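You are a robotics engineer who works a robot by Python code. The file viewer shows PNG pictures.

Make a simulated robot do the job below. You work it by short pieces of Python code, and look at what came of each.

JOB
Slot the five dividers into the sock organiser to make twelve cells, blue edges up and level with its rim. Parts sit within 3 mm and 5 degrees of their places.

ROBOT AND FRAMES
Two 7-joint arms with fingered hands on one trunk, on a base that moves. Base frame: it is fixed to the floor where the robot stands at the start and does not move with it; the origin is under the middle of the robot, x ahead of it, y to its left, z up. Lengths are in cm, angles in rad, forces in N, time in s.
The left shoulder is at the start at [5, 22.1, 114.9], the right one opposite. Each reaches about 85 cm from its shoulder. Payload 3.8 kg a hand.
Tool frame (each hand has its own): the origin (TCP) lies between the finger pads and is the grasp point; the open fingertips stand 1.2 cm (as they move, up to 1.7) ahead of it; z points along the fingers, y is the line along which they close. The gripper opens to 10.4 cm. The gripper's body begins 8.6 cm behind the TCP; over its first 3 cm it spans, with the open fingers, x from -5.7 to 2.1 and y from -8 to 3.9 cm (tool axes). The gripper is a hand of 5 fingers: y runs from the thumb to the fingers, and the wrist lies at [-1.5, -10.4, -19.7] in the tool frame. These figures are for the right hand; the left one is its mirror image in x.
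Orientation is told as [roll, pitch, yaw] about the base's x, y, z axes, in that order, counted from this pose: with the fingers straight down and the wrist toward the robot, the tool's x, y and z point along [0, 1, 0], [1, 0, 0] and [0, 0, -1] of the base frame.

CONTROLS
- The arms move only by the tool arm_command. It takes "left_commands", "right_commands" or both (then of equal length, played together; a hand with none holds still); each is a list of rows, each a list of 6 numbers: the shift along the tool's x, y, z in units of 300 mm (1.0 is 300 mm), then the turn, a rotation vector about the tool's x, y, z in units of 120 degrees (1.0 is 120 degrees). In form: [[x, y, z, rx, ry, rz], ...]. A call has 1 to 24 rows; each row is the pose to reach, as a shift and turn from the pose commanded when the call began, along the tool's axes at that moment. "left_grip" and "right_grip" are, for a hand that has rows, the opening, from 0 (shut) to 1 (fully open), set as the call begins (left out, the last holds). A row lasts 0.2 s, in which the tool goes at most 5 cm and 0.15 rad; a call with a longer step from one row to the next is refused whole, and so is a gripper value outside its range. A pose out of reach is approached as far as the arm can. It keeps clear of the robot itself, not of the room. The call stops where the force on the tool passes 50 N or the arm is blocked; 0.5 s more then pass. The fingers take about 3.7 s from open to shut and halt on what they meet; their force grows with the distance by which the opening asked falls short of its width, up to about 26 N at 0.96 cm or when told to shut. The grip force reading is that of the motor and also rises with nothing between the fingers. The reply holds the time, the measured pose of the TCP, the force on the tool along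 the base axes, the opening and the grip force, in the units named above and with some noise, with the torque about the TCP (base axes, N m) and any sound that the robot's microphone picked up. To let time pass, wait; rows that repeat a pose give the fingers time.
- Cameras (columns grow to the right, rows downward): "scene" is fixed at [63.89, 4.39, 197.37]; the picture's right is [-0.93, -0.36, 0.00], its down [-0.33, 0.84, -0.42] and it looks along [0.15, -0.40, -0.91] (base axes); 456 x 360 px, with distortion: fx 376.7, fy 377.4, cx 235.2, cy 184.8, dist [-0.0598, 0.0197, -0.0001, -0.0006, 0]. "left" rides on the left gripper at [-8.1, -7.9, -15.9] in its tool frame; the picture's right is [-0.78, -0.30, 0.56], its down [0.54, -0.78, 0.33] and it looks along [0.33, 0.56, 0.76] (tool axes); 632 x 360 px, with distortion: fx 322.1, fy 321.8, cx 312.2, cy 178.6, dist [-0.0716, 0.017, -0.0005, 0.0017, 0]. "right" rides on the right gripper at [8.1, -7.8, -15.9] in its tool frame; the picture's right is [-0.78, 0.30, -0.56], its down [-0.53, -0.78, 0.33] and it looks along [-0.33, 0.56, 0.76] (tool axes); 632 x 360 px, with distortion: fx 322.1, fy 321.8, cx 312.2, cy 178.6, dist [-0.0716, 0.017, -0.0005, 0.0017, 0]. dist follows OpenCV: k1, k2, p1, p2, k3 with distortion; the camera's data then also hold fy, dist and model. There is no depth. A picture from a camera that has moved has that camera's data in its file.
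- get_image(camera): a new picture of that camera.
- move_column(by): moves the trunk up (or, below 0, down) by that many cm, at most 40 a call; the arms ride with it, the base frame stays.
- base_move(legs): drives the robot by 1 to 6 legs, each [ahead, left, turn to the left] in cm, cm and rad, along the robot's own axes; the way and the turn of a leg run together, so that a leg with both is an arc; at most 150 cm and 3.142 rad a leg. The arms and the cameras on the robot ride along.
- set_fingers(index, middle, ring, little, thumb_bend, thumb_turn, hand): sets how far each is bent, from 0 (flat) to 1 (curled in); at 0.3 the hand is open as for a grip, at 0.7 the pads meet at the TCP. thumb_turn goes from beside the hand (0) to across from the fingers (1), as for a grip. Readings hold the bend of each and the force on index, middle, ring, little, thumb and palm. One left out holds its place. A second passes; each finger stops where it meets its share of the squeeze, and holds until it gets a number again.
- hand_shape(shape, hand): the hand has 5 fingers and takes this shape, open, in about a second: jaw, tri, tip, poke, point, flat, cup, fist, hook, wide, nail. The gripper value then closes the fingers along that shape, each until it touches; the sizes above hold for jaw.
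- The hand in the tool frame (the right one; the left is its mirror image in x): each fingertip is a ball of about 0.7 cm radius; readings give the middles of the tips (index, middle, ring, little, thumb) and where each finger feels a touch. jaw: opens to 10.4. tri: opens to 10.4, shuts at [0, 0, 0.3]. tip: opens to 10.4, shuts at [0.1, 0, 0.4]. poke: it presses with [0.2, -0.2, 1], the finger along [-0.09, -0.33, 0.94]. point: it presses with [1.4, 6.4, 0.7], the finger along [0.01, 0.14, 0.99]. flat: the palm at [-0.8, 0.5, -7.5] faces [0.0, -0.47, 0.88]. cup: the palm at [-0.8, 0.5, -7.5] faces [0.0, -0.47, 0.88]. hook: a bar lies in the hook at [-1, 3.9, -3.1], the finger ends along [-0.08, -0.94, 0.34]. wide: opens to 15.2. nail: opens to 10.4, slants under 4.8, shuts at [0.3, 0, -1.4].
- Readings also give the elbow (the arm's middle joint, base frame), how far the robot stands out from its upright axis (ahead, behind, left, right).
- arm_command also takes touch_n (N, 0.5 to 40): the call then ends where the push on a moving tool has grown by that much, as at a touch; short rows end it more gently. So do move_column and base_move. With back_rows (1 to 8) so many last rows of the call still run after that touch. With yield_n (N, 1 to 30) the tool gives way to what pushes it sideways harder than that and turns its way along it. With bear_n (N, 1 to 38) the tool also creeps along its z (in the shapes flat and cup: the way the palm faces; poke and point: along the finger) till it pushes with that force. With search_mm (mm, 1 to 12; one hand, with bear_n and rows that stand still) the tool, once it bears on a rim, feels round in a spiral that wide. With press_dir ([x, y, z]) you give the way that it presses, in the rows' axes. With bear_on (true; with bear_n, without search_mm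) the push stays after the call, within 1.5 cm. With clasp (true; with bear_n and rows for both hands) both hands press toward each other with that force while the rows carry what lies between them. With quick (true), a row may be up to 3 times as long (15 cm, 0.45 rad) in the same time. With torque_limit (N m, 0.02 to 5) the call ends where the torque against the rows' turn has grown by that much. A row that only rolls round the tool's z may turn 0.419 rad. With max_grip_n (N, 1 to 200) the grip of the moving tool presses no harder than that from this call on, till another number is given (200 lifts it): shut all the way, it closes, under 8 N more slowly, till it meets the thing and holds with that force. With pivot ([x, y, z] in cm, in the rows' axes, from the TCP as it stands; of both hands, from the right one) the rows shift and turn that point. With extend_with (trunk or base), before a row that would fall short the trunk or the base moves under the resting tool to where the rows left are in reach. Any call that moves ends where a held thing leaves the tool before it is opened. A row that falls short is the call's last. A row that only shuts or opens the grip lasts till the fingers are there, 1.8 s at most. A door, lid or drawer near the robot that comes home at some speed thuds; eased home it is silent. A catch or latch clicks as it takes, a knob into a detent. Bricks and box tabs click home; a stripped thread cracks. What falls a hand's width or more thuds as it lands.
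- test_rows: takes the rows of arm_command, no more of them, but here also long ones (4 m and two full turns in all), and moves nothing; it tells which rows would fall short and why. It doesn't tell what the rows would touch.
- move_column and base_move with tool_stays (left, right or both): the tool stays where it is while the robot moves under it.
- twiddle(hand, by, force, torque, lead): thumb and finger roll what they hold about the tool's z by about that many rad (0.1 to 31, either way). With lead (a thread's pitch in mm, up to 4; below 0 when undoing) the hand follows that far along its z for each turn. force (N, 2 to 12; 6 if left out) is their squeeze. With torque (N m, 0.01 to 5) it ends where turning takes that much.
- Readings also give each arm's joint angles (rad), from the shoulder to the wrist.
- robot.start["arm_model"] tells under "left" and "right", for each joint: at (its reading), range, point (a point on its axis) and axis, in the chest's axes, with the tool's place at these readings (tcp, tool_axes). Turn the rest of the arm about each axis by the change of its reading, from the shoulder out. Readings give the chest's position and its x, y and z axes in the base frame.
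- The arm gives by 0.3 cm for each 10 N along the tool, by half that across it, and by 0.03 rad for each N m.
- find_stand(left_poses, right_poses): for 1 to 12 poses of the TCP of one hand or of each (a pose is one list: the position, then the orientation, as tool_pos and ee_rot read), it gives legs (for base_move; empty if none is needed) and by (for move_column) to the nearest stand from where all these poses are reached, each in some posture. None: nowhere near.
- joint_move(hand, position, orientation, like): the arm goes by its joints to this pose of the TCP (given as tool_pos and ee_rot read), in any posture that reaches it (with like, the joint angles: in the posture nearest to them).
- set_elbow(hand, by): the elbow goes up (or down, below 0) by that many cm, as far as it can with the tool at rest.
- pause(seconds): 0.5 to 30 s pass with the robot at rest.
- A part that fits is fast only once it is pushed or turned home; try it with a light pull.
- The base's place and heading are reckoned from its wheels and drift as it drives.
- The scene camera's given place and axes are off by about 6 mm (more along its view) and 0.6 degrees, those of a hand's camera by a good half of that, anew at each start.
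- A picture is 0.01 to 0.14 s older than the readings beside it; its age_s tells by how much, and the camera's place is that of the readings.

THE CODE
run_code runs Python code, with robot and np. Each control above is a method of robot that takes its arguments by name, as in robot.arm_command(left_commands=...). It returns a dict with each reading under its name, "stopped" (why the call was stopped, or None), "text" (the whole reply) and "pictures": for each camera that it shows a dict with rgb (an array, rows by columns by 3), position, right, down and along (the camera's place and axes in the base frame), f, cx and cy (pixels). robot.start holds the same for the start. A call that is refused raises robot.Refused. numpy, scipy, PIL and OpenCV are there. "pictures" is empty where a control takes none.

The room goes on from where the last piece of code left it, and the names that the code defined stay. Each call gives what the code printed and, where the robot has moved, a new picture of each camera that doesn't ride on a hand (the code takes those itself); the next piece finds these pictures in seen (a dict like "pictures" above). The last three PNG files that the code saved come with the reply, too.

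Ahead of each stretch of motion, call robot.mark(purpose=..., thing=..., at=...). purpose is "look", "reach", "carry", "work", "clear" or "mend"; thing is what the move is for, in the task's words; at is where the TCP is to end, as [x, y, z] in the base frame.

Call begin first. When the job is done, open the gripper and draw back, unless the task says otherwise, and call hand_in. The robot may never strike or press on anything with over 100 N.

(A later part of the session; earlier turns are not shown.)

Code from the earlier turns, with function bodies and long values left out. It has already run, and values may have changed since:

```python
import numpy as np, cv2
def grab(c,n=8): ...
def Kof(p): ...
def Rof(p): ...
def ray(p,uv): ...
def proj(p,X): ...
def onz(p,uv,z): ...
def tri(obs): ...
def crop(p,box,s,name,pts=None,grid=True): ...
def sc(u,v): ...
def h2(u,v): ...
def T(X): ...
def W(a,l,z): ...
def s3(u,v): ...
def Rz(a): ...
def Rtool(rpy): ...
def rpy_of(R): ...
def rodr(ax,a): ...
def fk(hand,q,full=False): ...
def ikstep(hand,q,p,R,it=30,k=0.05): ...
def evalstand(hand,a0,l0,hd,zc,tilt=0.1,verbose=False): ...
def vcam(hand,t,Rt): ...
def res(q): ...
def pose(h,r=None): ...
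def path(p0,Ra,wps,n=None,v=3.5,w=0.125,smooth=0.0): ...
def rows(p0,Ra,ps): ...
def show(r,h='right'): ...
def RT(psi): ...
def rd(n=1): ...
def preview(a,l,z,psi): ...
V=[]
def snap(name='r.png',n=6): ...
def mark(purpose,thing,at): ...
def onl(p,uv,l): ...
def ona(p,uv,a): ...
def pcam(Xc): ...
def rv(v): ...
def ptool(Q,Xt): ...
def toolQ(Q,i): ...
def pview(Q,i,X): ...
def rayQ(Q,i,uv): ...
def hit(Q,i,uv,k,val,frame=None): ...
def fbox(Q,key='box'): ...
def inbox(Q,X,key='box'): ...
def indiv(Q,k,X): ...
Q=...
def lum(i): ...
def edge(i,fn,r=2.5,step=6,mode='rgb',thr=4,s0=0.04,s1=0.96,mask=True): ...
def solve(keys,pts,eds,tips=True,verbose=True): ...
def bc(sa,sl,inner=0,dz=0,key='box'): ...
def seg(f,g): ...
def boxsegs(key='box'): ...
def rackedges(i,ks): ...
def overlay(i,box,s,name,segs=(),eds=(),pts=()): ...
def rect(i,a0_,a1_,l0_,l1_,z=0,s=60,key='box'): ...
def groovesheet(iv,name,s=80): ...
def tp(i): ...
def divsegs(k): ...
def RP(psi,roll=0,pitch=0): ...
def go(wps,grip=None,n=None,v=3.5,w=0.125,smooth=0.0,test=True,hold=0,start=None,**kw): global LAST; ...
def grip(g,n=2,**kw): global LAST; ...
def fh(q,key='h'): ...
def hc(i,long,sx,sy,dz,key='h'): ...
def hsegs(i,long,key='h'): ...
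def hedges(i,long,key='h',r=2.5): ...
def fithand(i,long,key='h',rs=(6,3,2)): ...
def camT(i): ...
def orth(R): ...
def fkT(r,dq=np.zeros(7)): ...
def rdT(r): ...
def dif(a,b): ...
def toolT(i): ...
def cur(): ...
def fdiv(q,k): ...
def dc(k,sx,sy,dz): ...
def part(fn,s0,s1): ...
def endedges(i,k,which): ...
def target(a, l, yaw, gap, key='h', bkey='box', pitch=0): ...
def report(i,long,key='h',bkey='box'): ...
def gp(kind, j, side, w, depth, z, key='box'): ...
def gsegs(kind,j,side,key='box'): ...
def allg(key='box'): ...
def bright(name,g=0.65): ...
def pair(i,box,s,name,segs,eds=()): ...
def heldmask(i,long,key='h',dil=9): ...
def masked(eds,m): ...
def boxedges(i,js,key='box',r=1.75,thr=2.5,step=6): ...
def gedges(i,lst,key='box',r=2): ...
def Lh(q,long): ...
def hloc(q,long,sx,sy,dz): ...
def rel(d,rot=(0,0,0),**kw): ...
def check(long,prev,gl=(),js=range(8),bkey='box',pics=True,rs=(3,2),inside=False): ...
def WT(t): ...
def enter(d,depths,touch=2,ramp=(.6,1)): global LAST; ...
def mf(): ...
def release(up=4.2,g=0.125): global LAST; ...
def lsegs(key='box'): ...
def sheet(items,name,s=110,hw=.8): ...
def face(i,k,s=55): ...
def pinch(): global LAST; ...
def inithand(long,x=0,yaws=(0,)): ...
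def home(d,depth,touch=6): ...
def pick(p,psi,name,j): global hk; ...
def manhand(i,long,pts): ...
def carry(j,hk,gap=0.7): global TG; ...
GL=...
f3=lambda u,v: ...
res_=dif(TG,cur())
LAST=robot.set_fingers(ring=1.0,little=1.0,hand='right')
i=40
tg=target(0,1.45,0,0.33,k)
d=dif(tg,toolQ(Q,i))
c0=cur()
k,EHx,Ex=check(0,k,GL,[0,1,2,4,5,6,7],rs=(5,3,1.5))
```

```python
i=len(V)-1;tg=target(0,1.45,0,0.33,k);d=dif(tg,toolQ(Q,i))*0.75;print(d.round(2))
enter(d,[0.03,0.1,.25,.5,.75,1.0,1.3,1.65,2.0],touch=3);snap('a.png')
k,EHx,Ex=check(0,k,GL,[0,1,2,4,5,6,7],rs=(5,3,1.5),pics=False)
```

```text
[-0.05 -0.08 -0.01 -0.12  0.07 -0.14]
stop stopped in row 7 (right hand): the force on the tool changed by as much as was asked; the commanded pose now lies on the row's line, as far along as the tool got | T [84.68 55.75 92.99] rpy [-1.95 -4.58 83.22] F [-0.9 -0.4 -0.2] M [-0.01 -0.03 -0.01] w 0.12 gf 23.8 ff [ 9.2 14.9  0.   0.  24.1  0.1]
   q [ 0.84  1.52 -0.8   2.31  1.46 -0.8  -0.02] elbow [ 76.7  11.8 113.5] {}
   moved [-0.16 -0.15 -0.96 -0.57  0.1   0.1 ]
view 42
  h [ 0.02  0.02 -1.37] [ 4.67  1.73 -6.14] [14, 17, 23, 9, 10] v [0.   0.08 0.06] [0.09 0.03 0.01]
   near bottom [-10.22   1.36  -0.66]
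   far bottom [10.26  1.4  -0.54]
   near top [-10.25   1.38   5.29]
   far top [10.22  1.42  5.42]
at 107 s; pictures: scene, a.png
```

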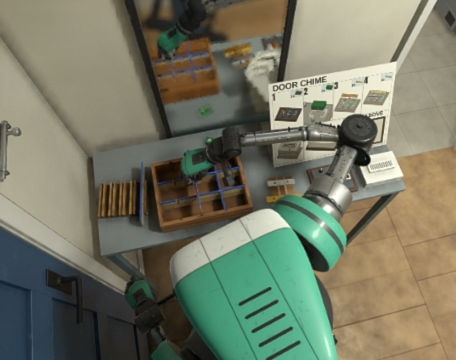

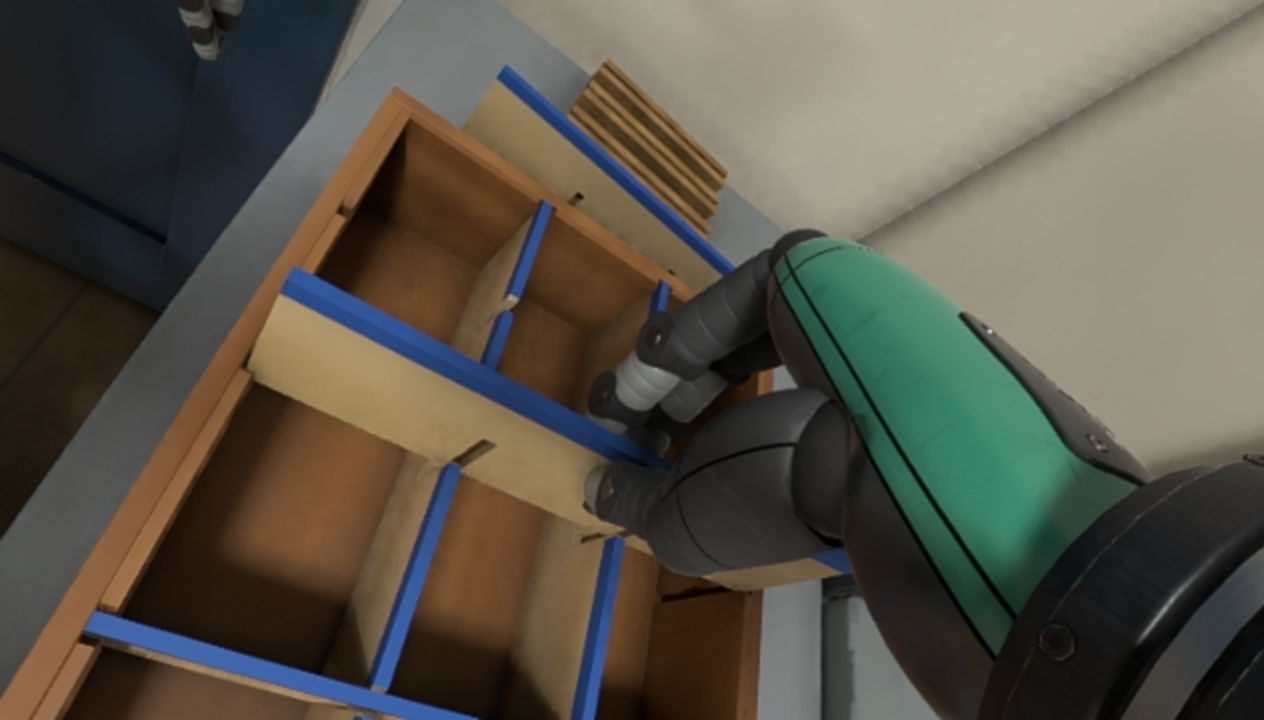

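```python
enter(np.array([-0.01,0.075,0,0.1,0.1,-0.1]),[-0.03,-0.03,.05,.25,.5,.8,1.1,1.4],touch=3);snap('a.png')
k,EHx,Ex=check(0,k,GL,[0,1,2,4,5,6,7],rs=(5,3,1.5),pics=False)
```

```text
stop None | T [84.63 55.74 91.59] rpy [-1.72 -4.64 82.87] F [ 0.4 -0.5 -0.3] M [-0.01 -0.01  0.02] w 0.12 gf 24.2 ff [ 9.  15.   0.   0.  24.1  0.1]
   q [ 0.82  1.52 -0.82  2.3   1.43 -0.76 -0.02] elbow [ 76.6  11.9 113.5] {}
   moved [ 0.04 -0.03 -1.33  0.16  0.26 -0.27]
view 43
  h [-0.04 -0.05 -1.48] [ 4.16  2.74 -6.7 ] [14, 16, 20, 8, 10] v [-0.05  0.06  0.04] [0.07 0.04 0.04]
   near bottom [-10.31   1.23  -1.68]
   far bottom [10.16  1.4  -2.  ]
   near top [-10.22   1.18   4.27]
   far top [10.25  1.36  3.95]
at 109 s; pictures: scene, a.png
```

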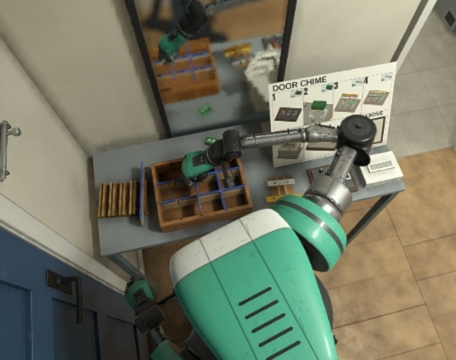

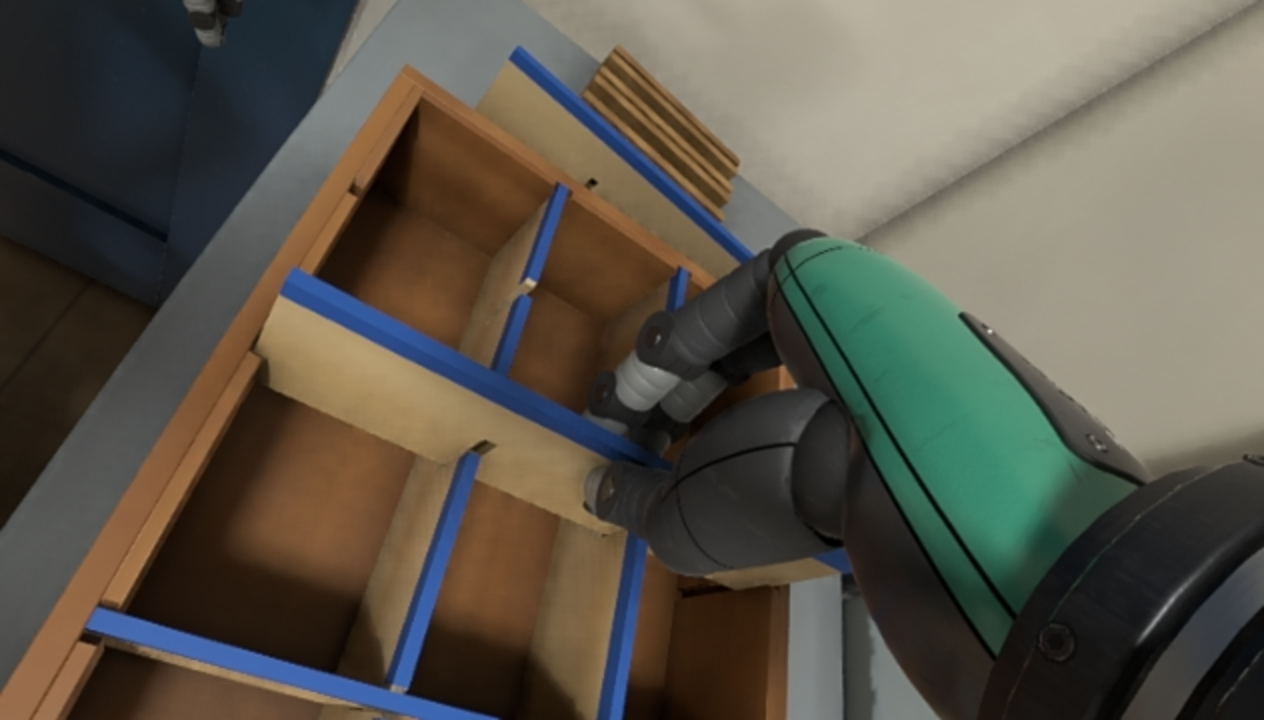

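```python
report(43,0,'h42');k='h42'
home(np.array([0,.05,0,0,0,0]),4.0);snap();report(None,0,k)
```

```text
near bottom [-10.26   1.37  -1.96]
   far bottom [10.22  1.32 -1.94]
   near top [-10.26   1.37   3.99]
   far top [10.21  1.33  4.02]
stop stopped in row 13 (right hand): the force on the tool changed by as much as was asked; the commanded pose now lies on the row's line, as far along as the tool got | T [84.73 55.91 87.79] rpy [-1.78 -4.64 82.87] F [-1.1 -3.1  0.9] M [0.01 0.04 0.  ] w 0.11 gf 24.7 ff [ 9.1 14.1  0.   0.  26.1  0. ]
   q [ 0.75  1.48 -0.87  2.26  1.32 -0.7  -0.01] elbow [ 77.1  12.5 112.2] {}
   moved [ 0.04  0.28 -3.96  0.   -0.12 -0.06]
view 44
   near bottom [-10.16   1.6   -5.99]
   far bottom [10.32  1.52 -5.91]
   near top [-10.18   1.62  -0.03]
   far top [10.29  1.54  0.05]
at 112 s; pictures: scene, r.png
```

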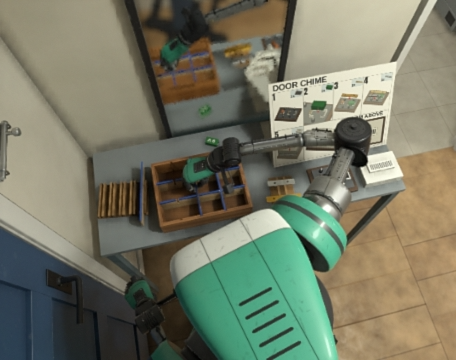

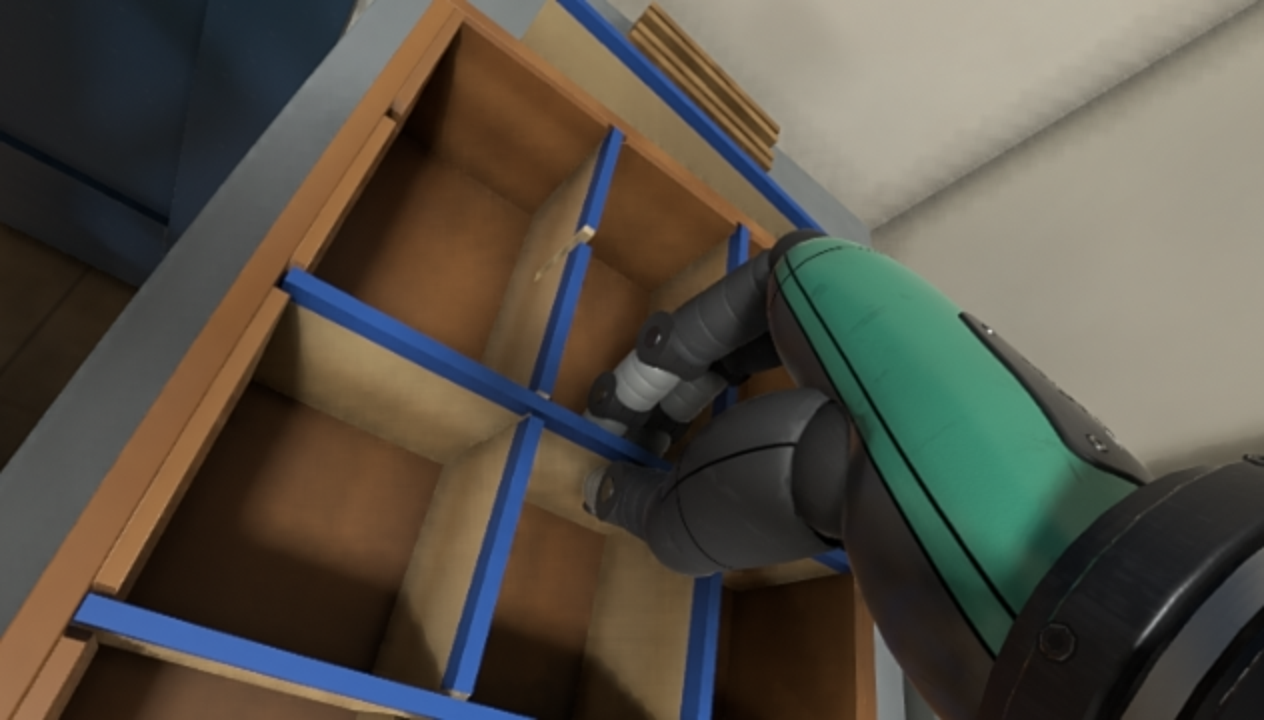

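```python
mark('clear','second short divider',WT(cur()[0]+[0,0,4]))
LAST=robot.set_fingers(index=.62,middle=.62,thumb_bend=.62,hand='right');show(LAST)
rel([0,0,4.0],v=1.6);snap('a.png')
mark('reach','third short divider',W(87.45,73.4,87.65))
go([([87.45,73.4,91.0],RP(81.6))],grip=0.16,v=3);print(LAST['right_shape'],LAST['right_fingertips']);snap()
overlay(len(V)-1,(0,60,460,360),3,'r.png',segs=divsegs(4)+boxsegs()[1:2]);
```

```text
stop None | T [84.76 55.97 87.66] rpy [-1.72 -4.64 82.87] F [0.6 0.7 0.2] M [-0.01  0.01  0.03] w 2.2 gf 0.1 ff [0.1 0.  0.1 0.  0.  0. ]
   q [ 0.75  1.48 -0.87  2.26  1.32 -0.7  -0.01] elbow [ 77.   12.1 112.3] {}
stop None | T [84.74 55.89 91.67] rpy [-1.72 -4.64 82.87] F [ 0.2 -0.4  0.7] M [ 0.03 -0.01 -0.03] w 2.21 gf 0.1 ff [0. 0. 0. 0. 0. 0.]
   q [ 0.81  1.51 -0.81  2.3   1.42 -0.77 -0.01] elbow [ 77.   11.9 113. ] {}
   cam-tool [84.54 55.94 91.63] [-1.52 -4.59 82.93]
view 45
stop None | T [87.55 73.45 91.24] rpy [ 0.17 -0.11 81.78] F [-0.9  0.7  0.6] M [-0.01  0.01  0.01] w 1.65 gf 0.1 ff [0.1 0.1 0.  0.  0.1 0.1]
   q [ 1.11  0.72 -0.93  1.76  1.12 -1.19  0.08] elbow [ 82.5  31.  103.1] {}
   cam-tool [87.56 73.31 91.31] [ 0.17 -0.16 81.61]
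tri [[0.82, 1.6, 0.37], [-0.9, 1.54, 0.4], [-2.53, -0.68, -5.51], [-3.57, -0.78, -6.09], [-0.02, -1.65, 0.33]]
view 46
at 116 s; pictures: scene, a.png, r.png
```

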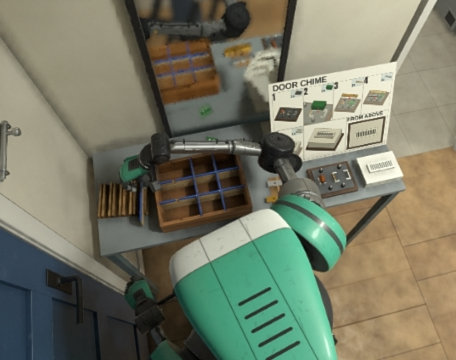

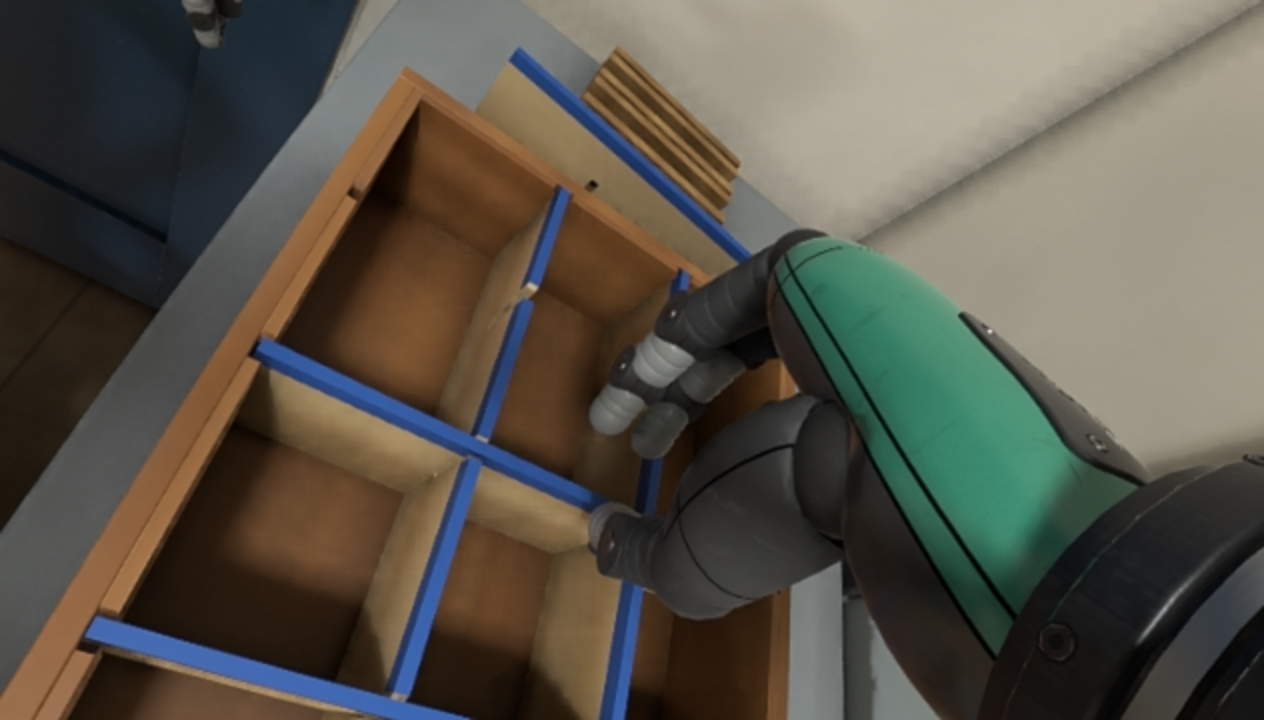

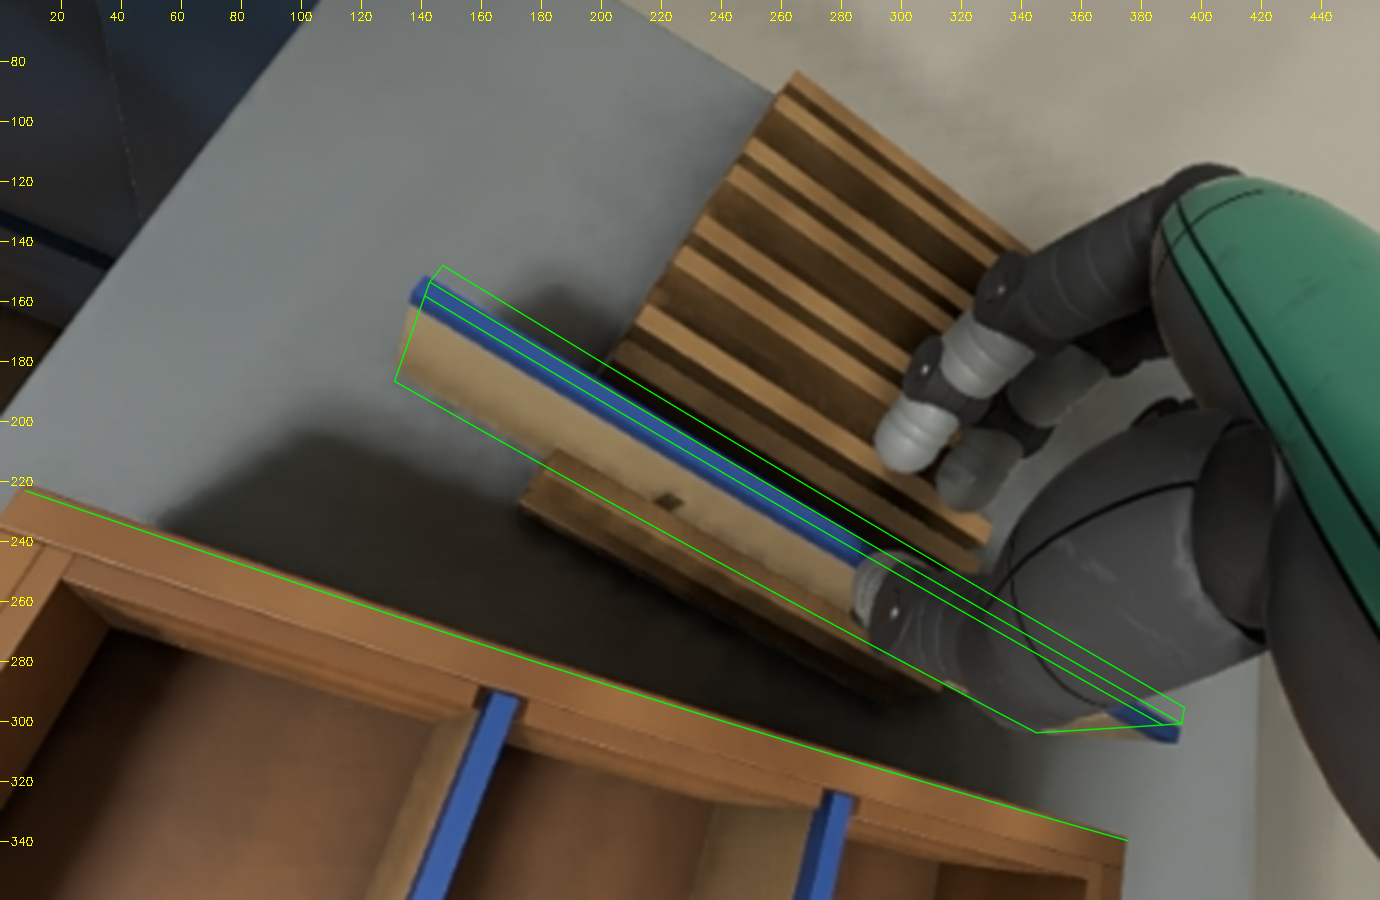

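```python
r=go([([87.4,73.17,87.7],RP(81.6))],v=0.8,touch_n=4)
if r and not r['stopped'] and max(r['right_finger forces'])<1.5:
    grip(0.0,n=2)
    LAST=robot.set_fingers(ring=1.0,little=1.0,hand='right');show(LAST);print(LAST['right_fingertips'])
    if LAST['right_gripper_force']>10 and abs(LAST['right_ft_torque'][2])<0.1:
        mark('carry','third short divider',WT(inbox(Q,[0,Q['gl'][2],-1.3])))
        t,R=cur();go([(t+[0,0,7.9],R)],v=1.2);print({k_:LAST.get(k_) for k_ in ['right_fingertips','right_touch']})
snap('a.png');
```

```text
stop None | T [87.53 73.25 87.5 ] rpy [-0.46 -0.11 81.55] F [ 0.5 -0.5 -0.3] M [-0.01 -0.   -0.03] w 1.65 gf 0.1 ff [0.1 0.  0.  0.  0.  0.1]
   q [ 1.07  0.73 -0.98  1.74  1.08 -1.11  0.08] elbow [ 82.1  30.5 102.4] {}
   cam-tool [87.47 73.33 87.65] [-0.31 -0.17 81.62]
stop None | T [87.51 73.3  87.53] rpy [-0.29 -0.23 81.84] F [-1.3  1.4  0.4] M [ 0.02 -0.03  0.07] w 0.02 gf 26.0 ff [15.3 15.6  0.   0.1 24.2  0.1]
   q [ 1.07  0.73 -0.98  1.74  1.08 -1.11  0.07] elbow [ 82.   30.5 102.4] {}
   tips [[0.34, 0.6, 0.24], [-0.9, 0.6, 0.38], [-2.32, -0.78, -6.24], [-3.63, -0.68, -6.84], [0.07, -0.72, 0.24]]
   cam-tool [87.42 73.39 87.68] [-0.37 -0.3  81.83]
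stop None | T [87.52 73.28 87.53] rpy [-0.29 -0.23 81.84] F [-0.8  1.4 -0.5] M [ 0.04 -0.01  0.03] w 0.02 gf 27.6 ff [15.5 15.9  0.   0.1 24.8  0. ]
   q [ 1.07  0.73 -0.98  1.74  1.08 -1.11  0.07] elbow [ 82.2  30.5 102.3] {}
[[0.34, 0.6, 0.24], [-0.9, 0.6, 0.38], [-2.47, -0.87, -6.21], [-3.56, -0.87, -6.69], [0.07, -0.72, 0.24]]
stop None | T [87.54 73.42 95.58] rpy [-0.4  -0.11 81.73] F [-0.1  0.2 -1. ] M [-0.01  0.02 -0.01] w 0.02 gf 27.5 ff [17.5 12.6  0.1  0.  25.   0.1]
   q [ 1.19  0.72 -0.92  1.77  1.16 -1.27  0.1 ] elbow [ 83.3  31.7 105.1] {}
   cam-tool [87.61 73.36 95.63] [-0.46 -0.25 81.57]
{'right_fingertips': [[0.25, 0.64, 0.33], [-0.9, 0.58, 0.39], [-2.47, -0.87, -6.21], [-3.56, -0.87, -6.69], [0.07, -0.72, 0.24]], 'right_touch': [[0.19, 0.36, 0.32], [-0.66, 0.14, 0.5], None, None, [-0.09, -0.17, 0.31]]}
view 47
at 123 s; pictures: scene, a.png
```

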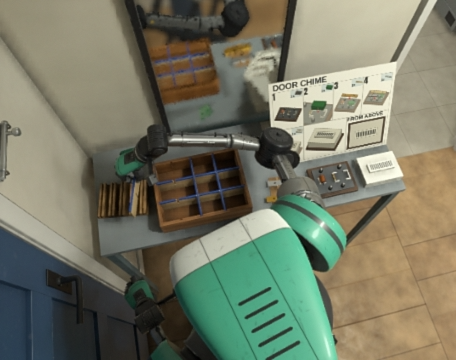

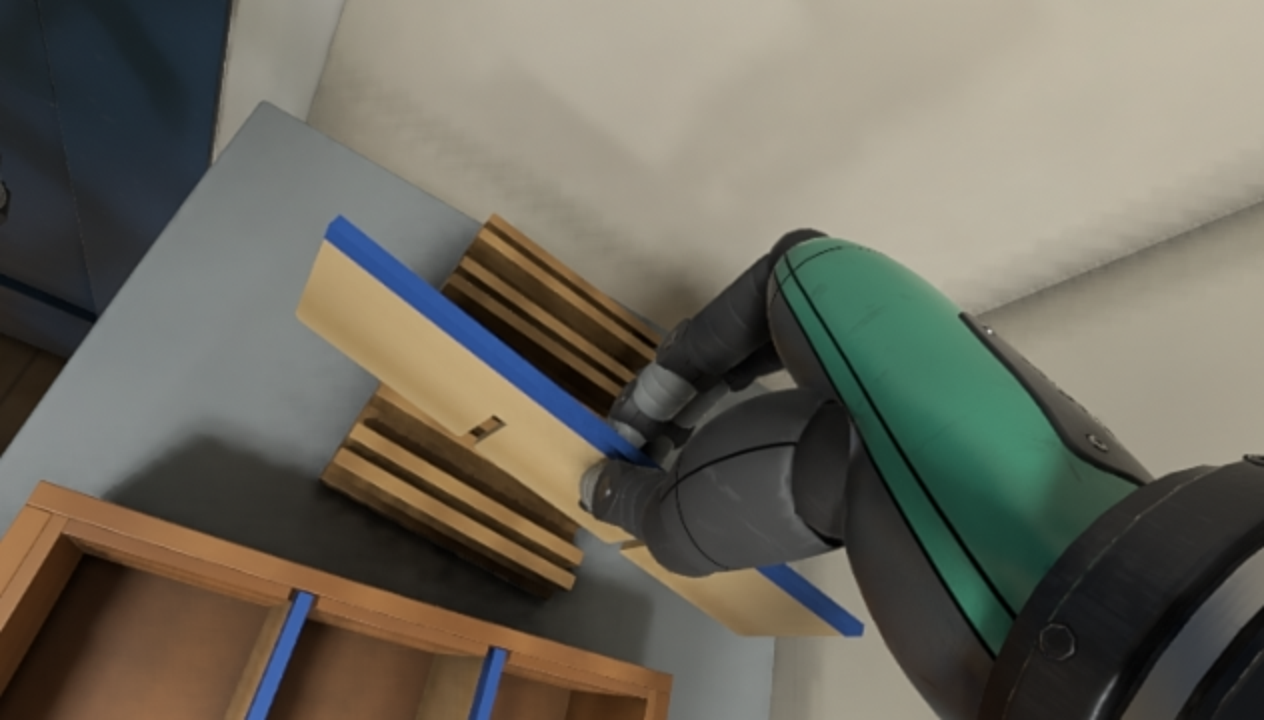

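```python
hk=manhand(47,0,[((-1,1,0),(340,213)),((-1,-1,2),(294,316)),((1,-1,2),(740,635)),((1,1,0),(864,626)),((1,-1,0),(862,637))])
Q['box0']=Q['box'].copy()
for r_ in (4,2): solve(['box'],[],boxedges(45,[0,1,4,5],r=r_)+boxedges(47,[0,4,5],r=r_),verbose=r_==2)
print(Q['box']-Q['box0'])
if carry(2,hk,0.6):
    GL=[('l',2,1,0),('l',2,1,1),('l',2,-1,0),('l',2,-1,1)]
    k,EHx,Ex=check(0,hk,GL,[0,1,2,4,5,6,7],rs=(6,4,2,1.5))
    overlay(len(V)-1,(0,0,460,360),3,'a.png',eds=Ex+EHx,segs=lsegs());bright('a.png')
```

```text
cost 2.3 n 94
  h47 [ 0.0423 -0.109  -1.3415 -0.0066 -0.0037  0.1109] +- [0.031 0.031 0.047 0.002 0.005 0.003]
  deg [-0.38 -0.21  6.35] [21, 23, 28, 8, 8]
cost 72.7 n 180
  box [84.5111 54.2888 -0.0161] +- [0.003 0.006 0.   ]
[-0.13489769  0.02791904 -0.00070547]
stop None | T [84.73 62.08 94.19] rpy [ 0.4   0.57 95.08] F [-0.2  0.1 -0.8] M [ 0.01 -0.04  0.01] w 0.02 gf 27.5 ff [17.6 12.5  0.   0.1 25.1  0.1]
   q [ 0.98  1.09 -0.77  2.06  1.47 -1.2  -0.19] elbow [ 81.2  20.6 106.5] {}
   cam-tool [84.54 62.15 94.21] [ 0.41  0.57 95.24]
view 48
target-actual [ 0.19  0.06  0.12  0.22 -0.16  0.2 ]
  h [ 0.04 -0.13 -1.37] [-0.31 -0.12  6.52] [21, 23, 30, 8, 10] v [-0.02 -0.02  0.05] [-0.02  0.01 -0.05]
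   near bottom [-10.4    7.76   0.6 ]
   far bottom [10.07  7.62  0.51]
   near top [-10.37   7.79   6.56]
   far top [10.1   7.65  6.47]
at 125 s; pictures: scene, b.png, c.png, a.png
```

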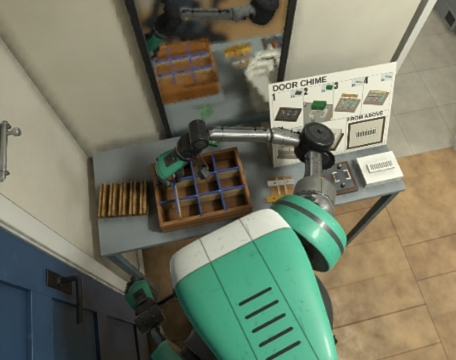

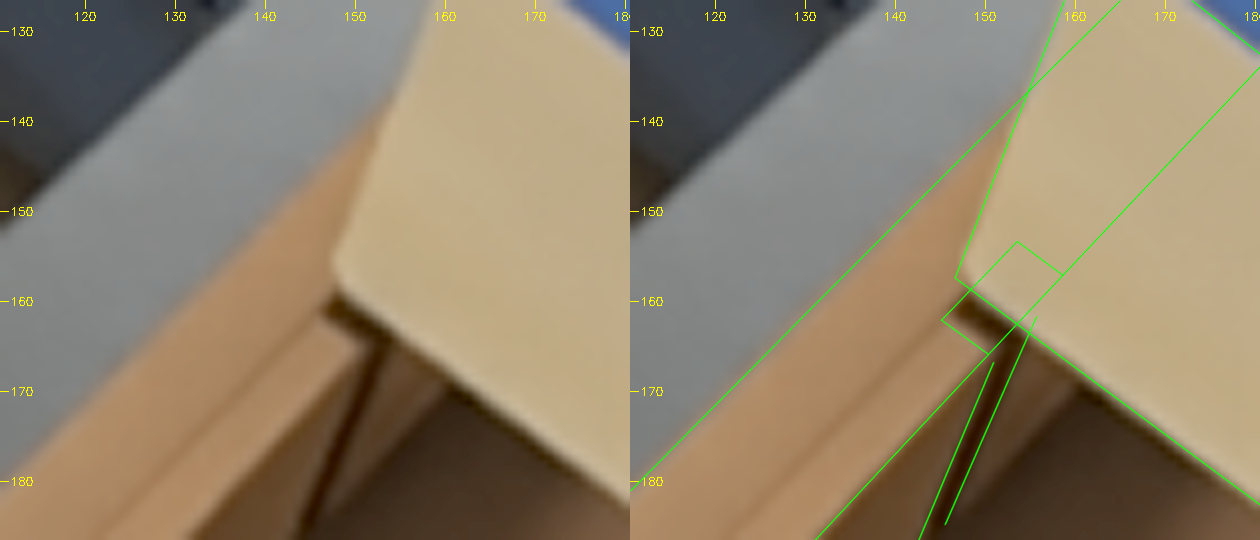

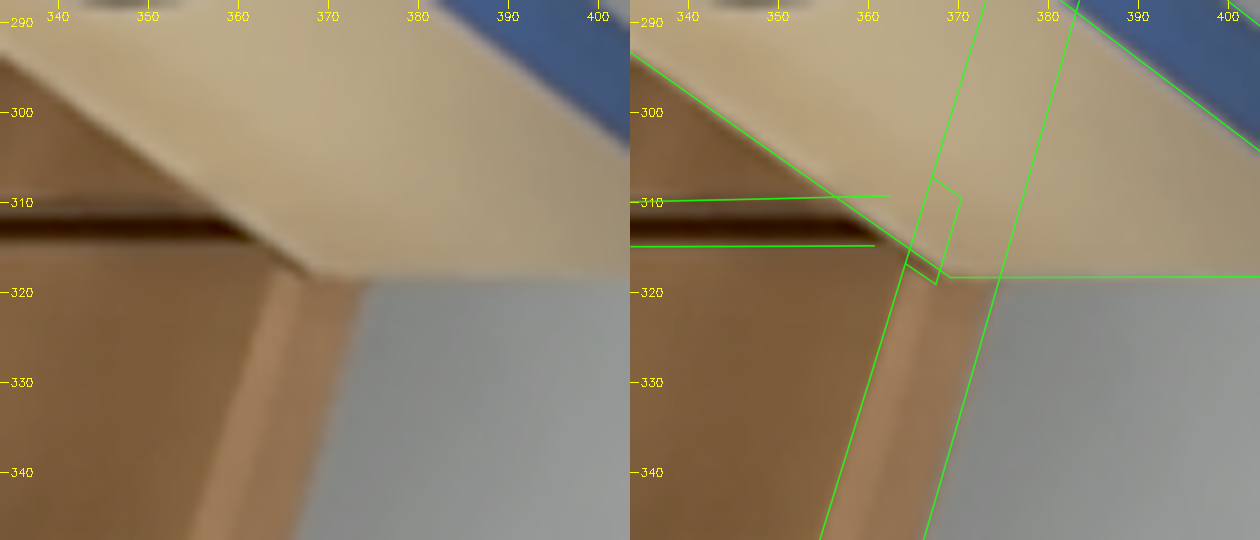

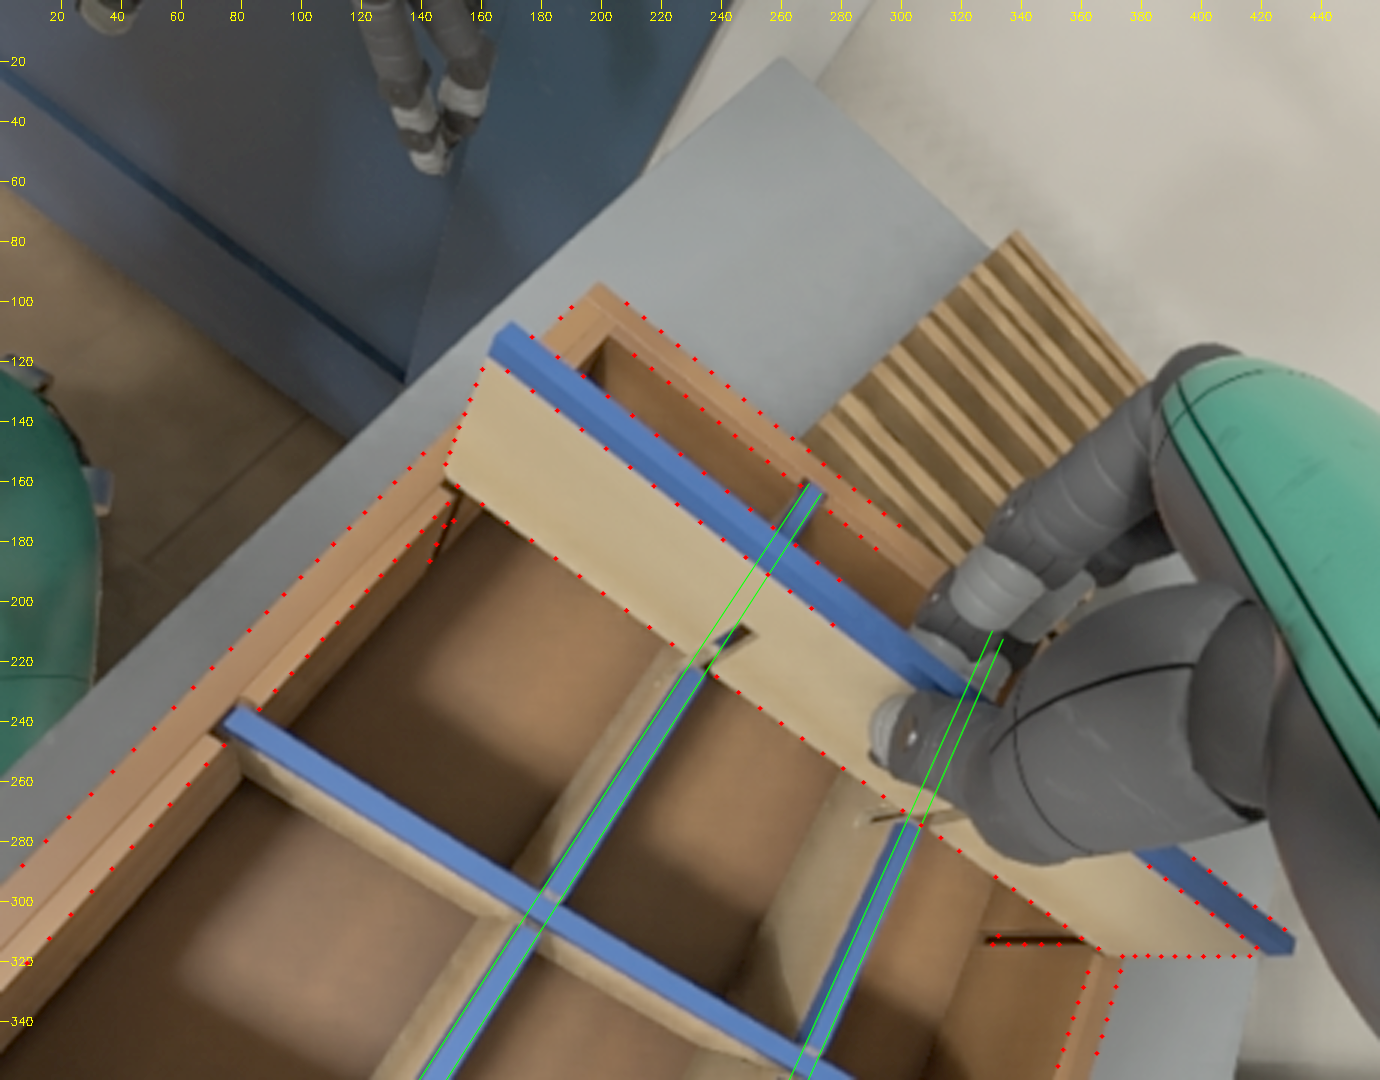

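```python
i=len(V)-1;tg=target(0,7.91,0,0.2,k);d=dif(tg,toolQ(Q,i))-0.3*dif(TG,cur());print(d.round(2))
rel(d[:3],d[3:],n=3,hold=1);snap('a.png')
k,EHx,Ex=check(0,k,GL,[0,1,2,4,5,6,7],rs=(3,1.5))
```

```text
[ 0.09  0.18 -0.39  0.24 -0.21  0.35]
stop None | T [84.63 62.35 93.68] rpy [ 0.4   0.23 95.71] F [-1.1  0.2 -0.3] M [-0.01 -0.   -0.01] w 0.02 gf 28.1 ff [17.6 12.6  0.1  0.  25.1  0. ]
   q [ 0.97  1.08 -0.78  2.05  1.47 -1.19 -0.21] elbow [ 81.1  20.6 106.2] {}
   cam-tool [84.67 62.34 93.75] [ 0.4   0.28 95.64]
view 49
  h [ 0.04 -0.12 -1.37] [-0.29 -0.2   6.57] [21, 23, 29, 8, 10] v [-0.05  0.04  0.05] [ 0.03  0.06 -0.02]
   near bottom [-10.3    7.98   0.13]
   far bottom [10.17  7.97  0.04]
   near top [-10.28   7.98   6.08]
   far top [10.2   7.97  6.  ]
at 126 s; pictures: scene, a.png, b.png, c.png
```

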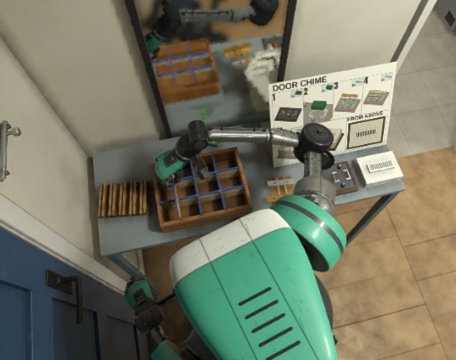

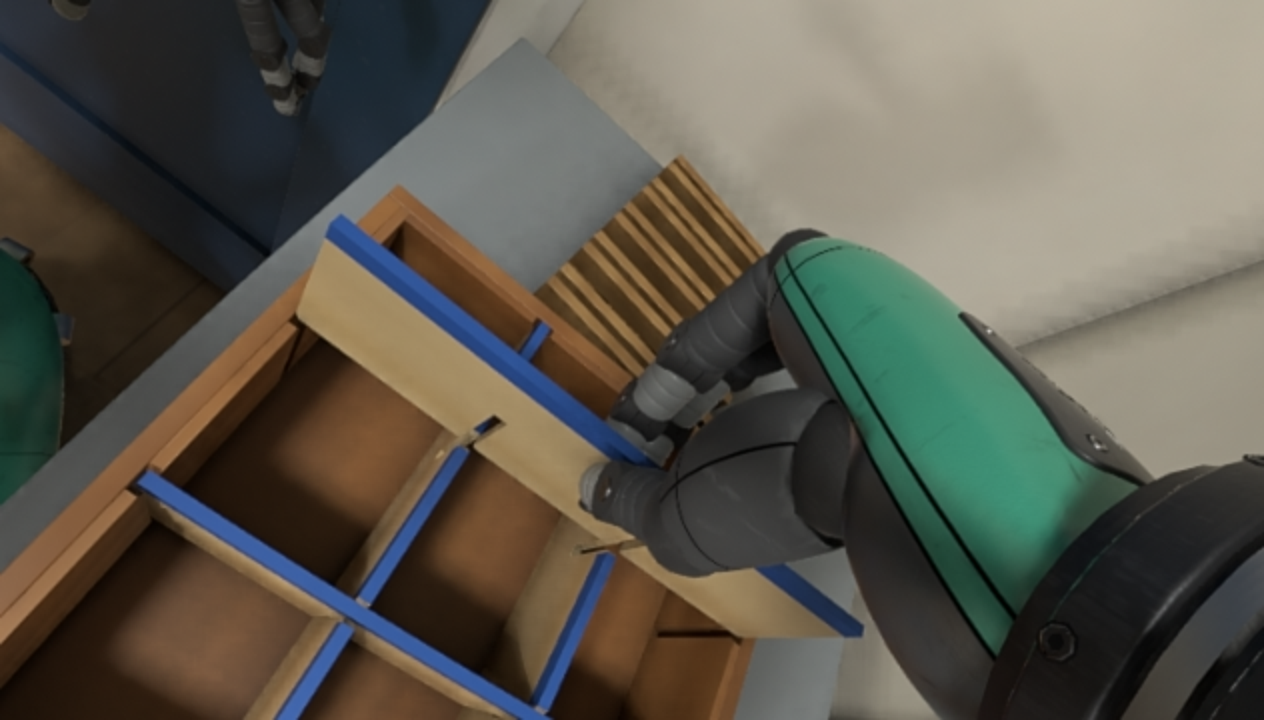

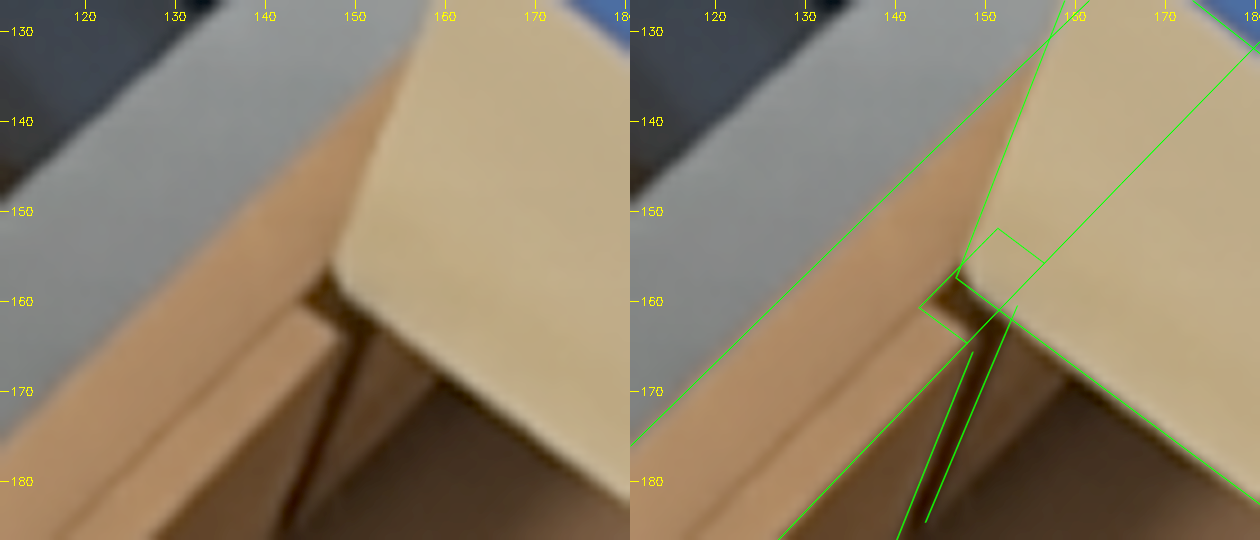

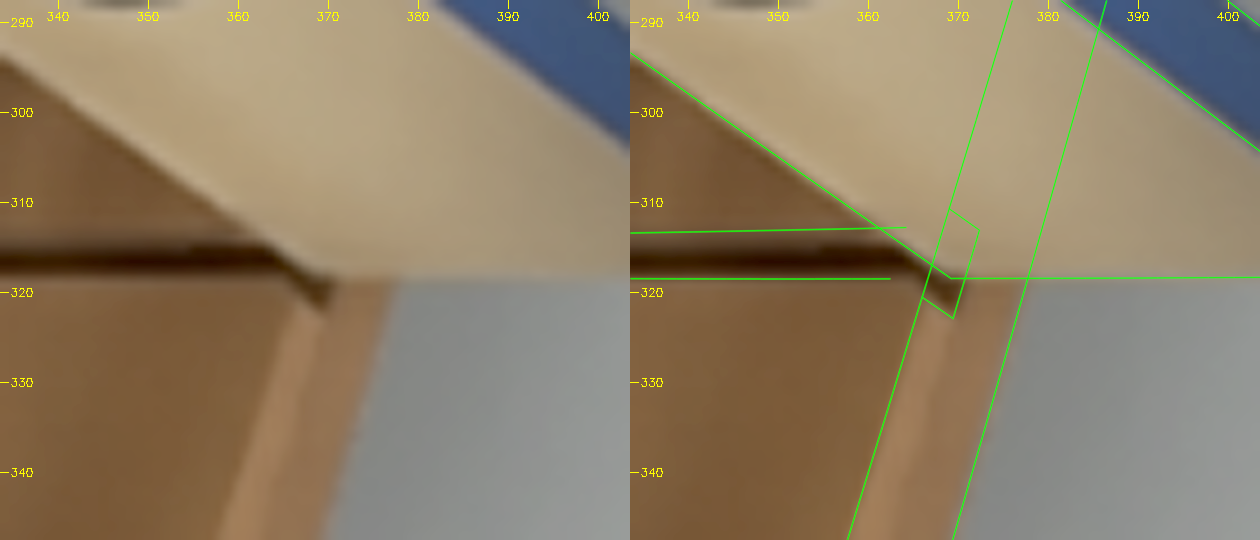

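```python
enter(np.array([0.04,-0.055,0,0,-.15,0]),[0,.05,.2,.4,.6,.85,1.2,1.6,2.0,2.4,2.8,3.2,3.6,4.0,4.4,4.8,5.2,5.5,5.75,5.95,6.12,6.3,6.45],touch=5);snap();report(None,0,k)
```

```text
stop stopped in row 23 (right hand): the force on the tool changed by as much as was asked; the commanded pose now lies on the row's line, as far along as the tool got | T [84.72 62.41 87.73] rpy [ 0.17  0.23 95.76] F [ 0.5 -0.1  1.5] M [ 0.   -0.01  0.01] w 0.02 gf 28.3 ff [18.  12.7  0.   0.1 25.6  0. ]
   q [ 0.88  1.09 -0.86  2.02  1.4  -1.05 -0.26] elbow [ 80.2  20.3 105. ] {}
   moved [ 0.13 -0.02 -5.87  0.17 -0.12 -0.01]
view 50
   near bottom [-10.1    7.93  -5.83]
   far bottom [10.37  7.92 -5.85]
   near top [-10.1    7.92   0.13]
   far top [10.38  7.91  0.11]
at 131 s; pictures: scene, r.png
```

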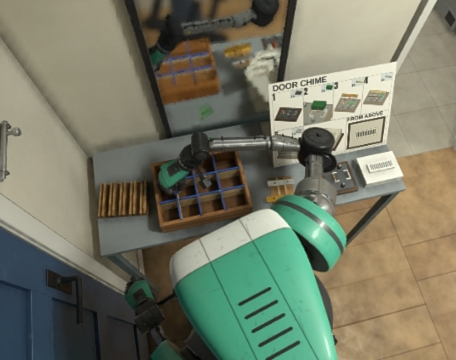

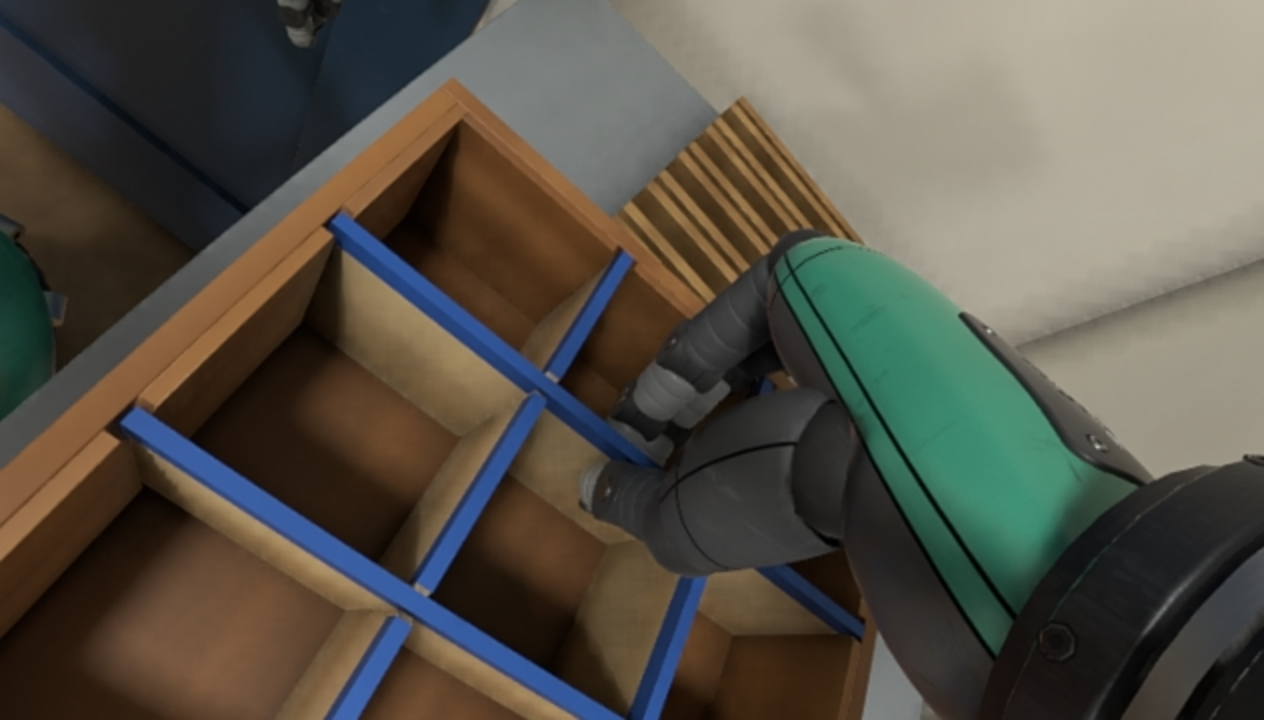

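```python
mark('clear','third short divider',W(84,41,106))
release(up=5.0,g=0.18);snap('a.png')
go([([84,41,106],RP(70))],grip=1.0,n=14);snap('r.png');
```

```text
stop None | T [84.53 62.23 92.78] rpy [ 0.17  0.23 95.76] F [-0.5 -0.5  0.3] M [ 0.01 -0.01  0.04] w 1.93 gf 0.0 ff [0.1 0.  0.1 0.1 0.  0. ]
   q [ 0.96  1.1  -0.8   2.06  1.46 -1.16 -0.22] elbow [ 81.1  20.2 106.1] {}
tri [[0.75, 1.61, 0.37], [-0.82, 1.52, 0.4], [-2.42, -0.72, -5.55], [-3.72, -0.92, -6.17], [-0.01, -1.69, 0.26]]
view 51
stop None | T [ 84.11  40.92 105.8 ] rpy [-0.34  0.   70.04] F [-0.4 -0.3 -0.2] M [-0.01  0.02  0.  ] w 10.11 gf 0.2 ff [0.  0.1 0.1 0.1 0.1 0.1]
   q [ 1.19  2.2  -0.81  2.4   2.19 -0.94 -0.31] elbow [ 61.2   5.3 124.8] {}
   cam-tool [ 84.11  40.93 105.87] [-0.29  0.05 70.  ]
view 52
at 137 s; pictures: scene, a.png, r.png
```

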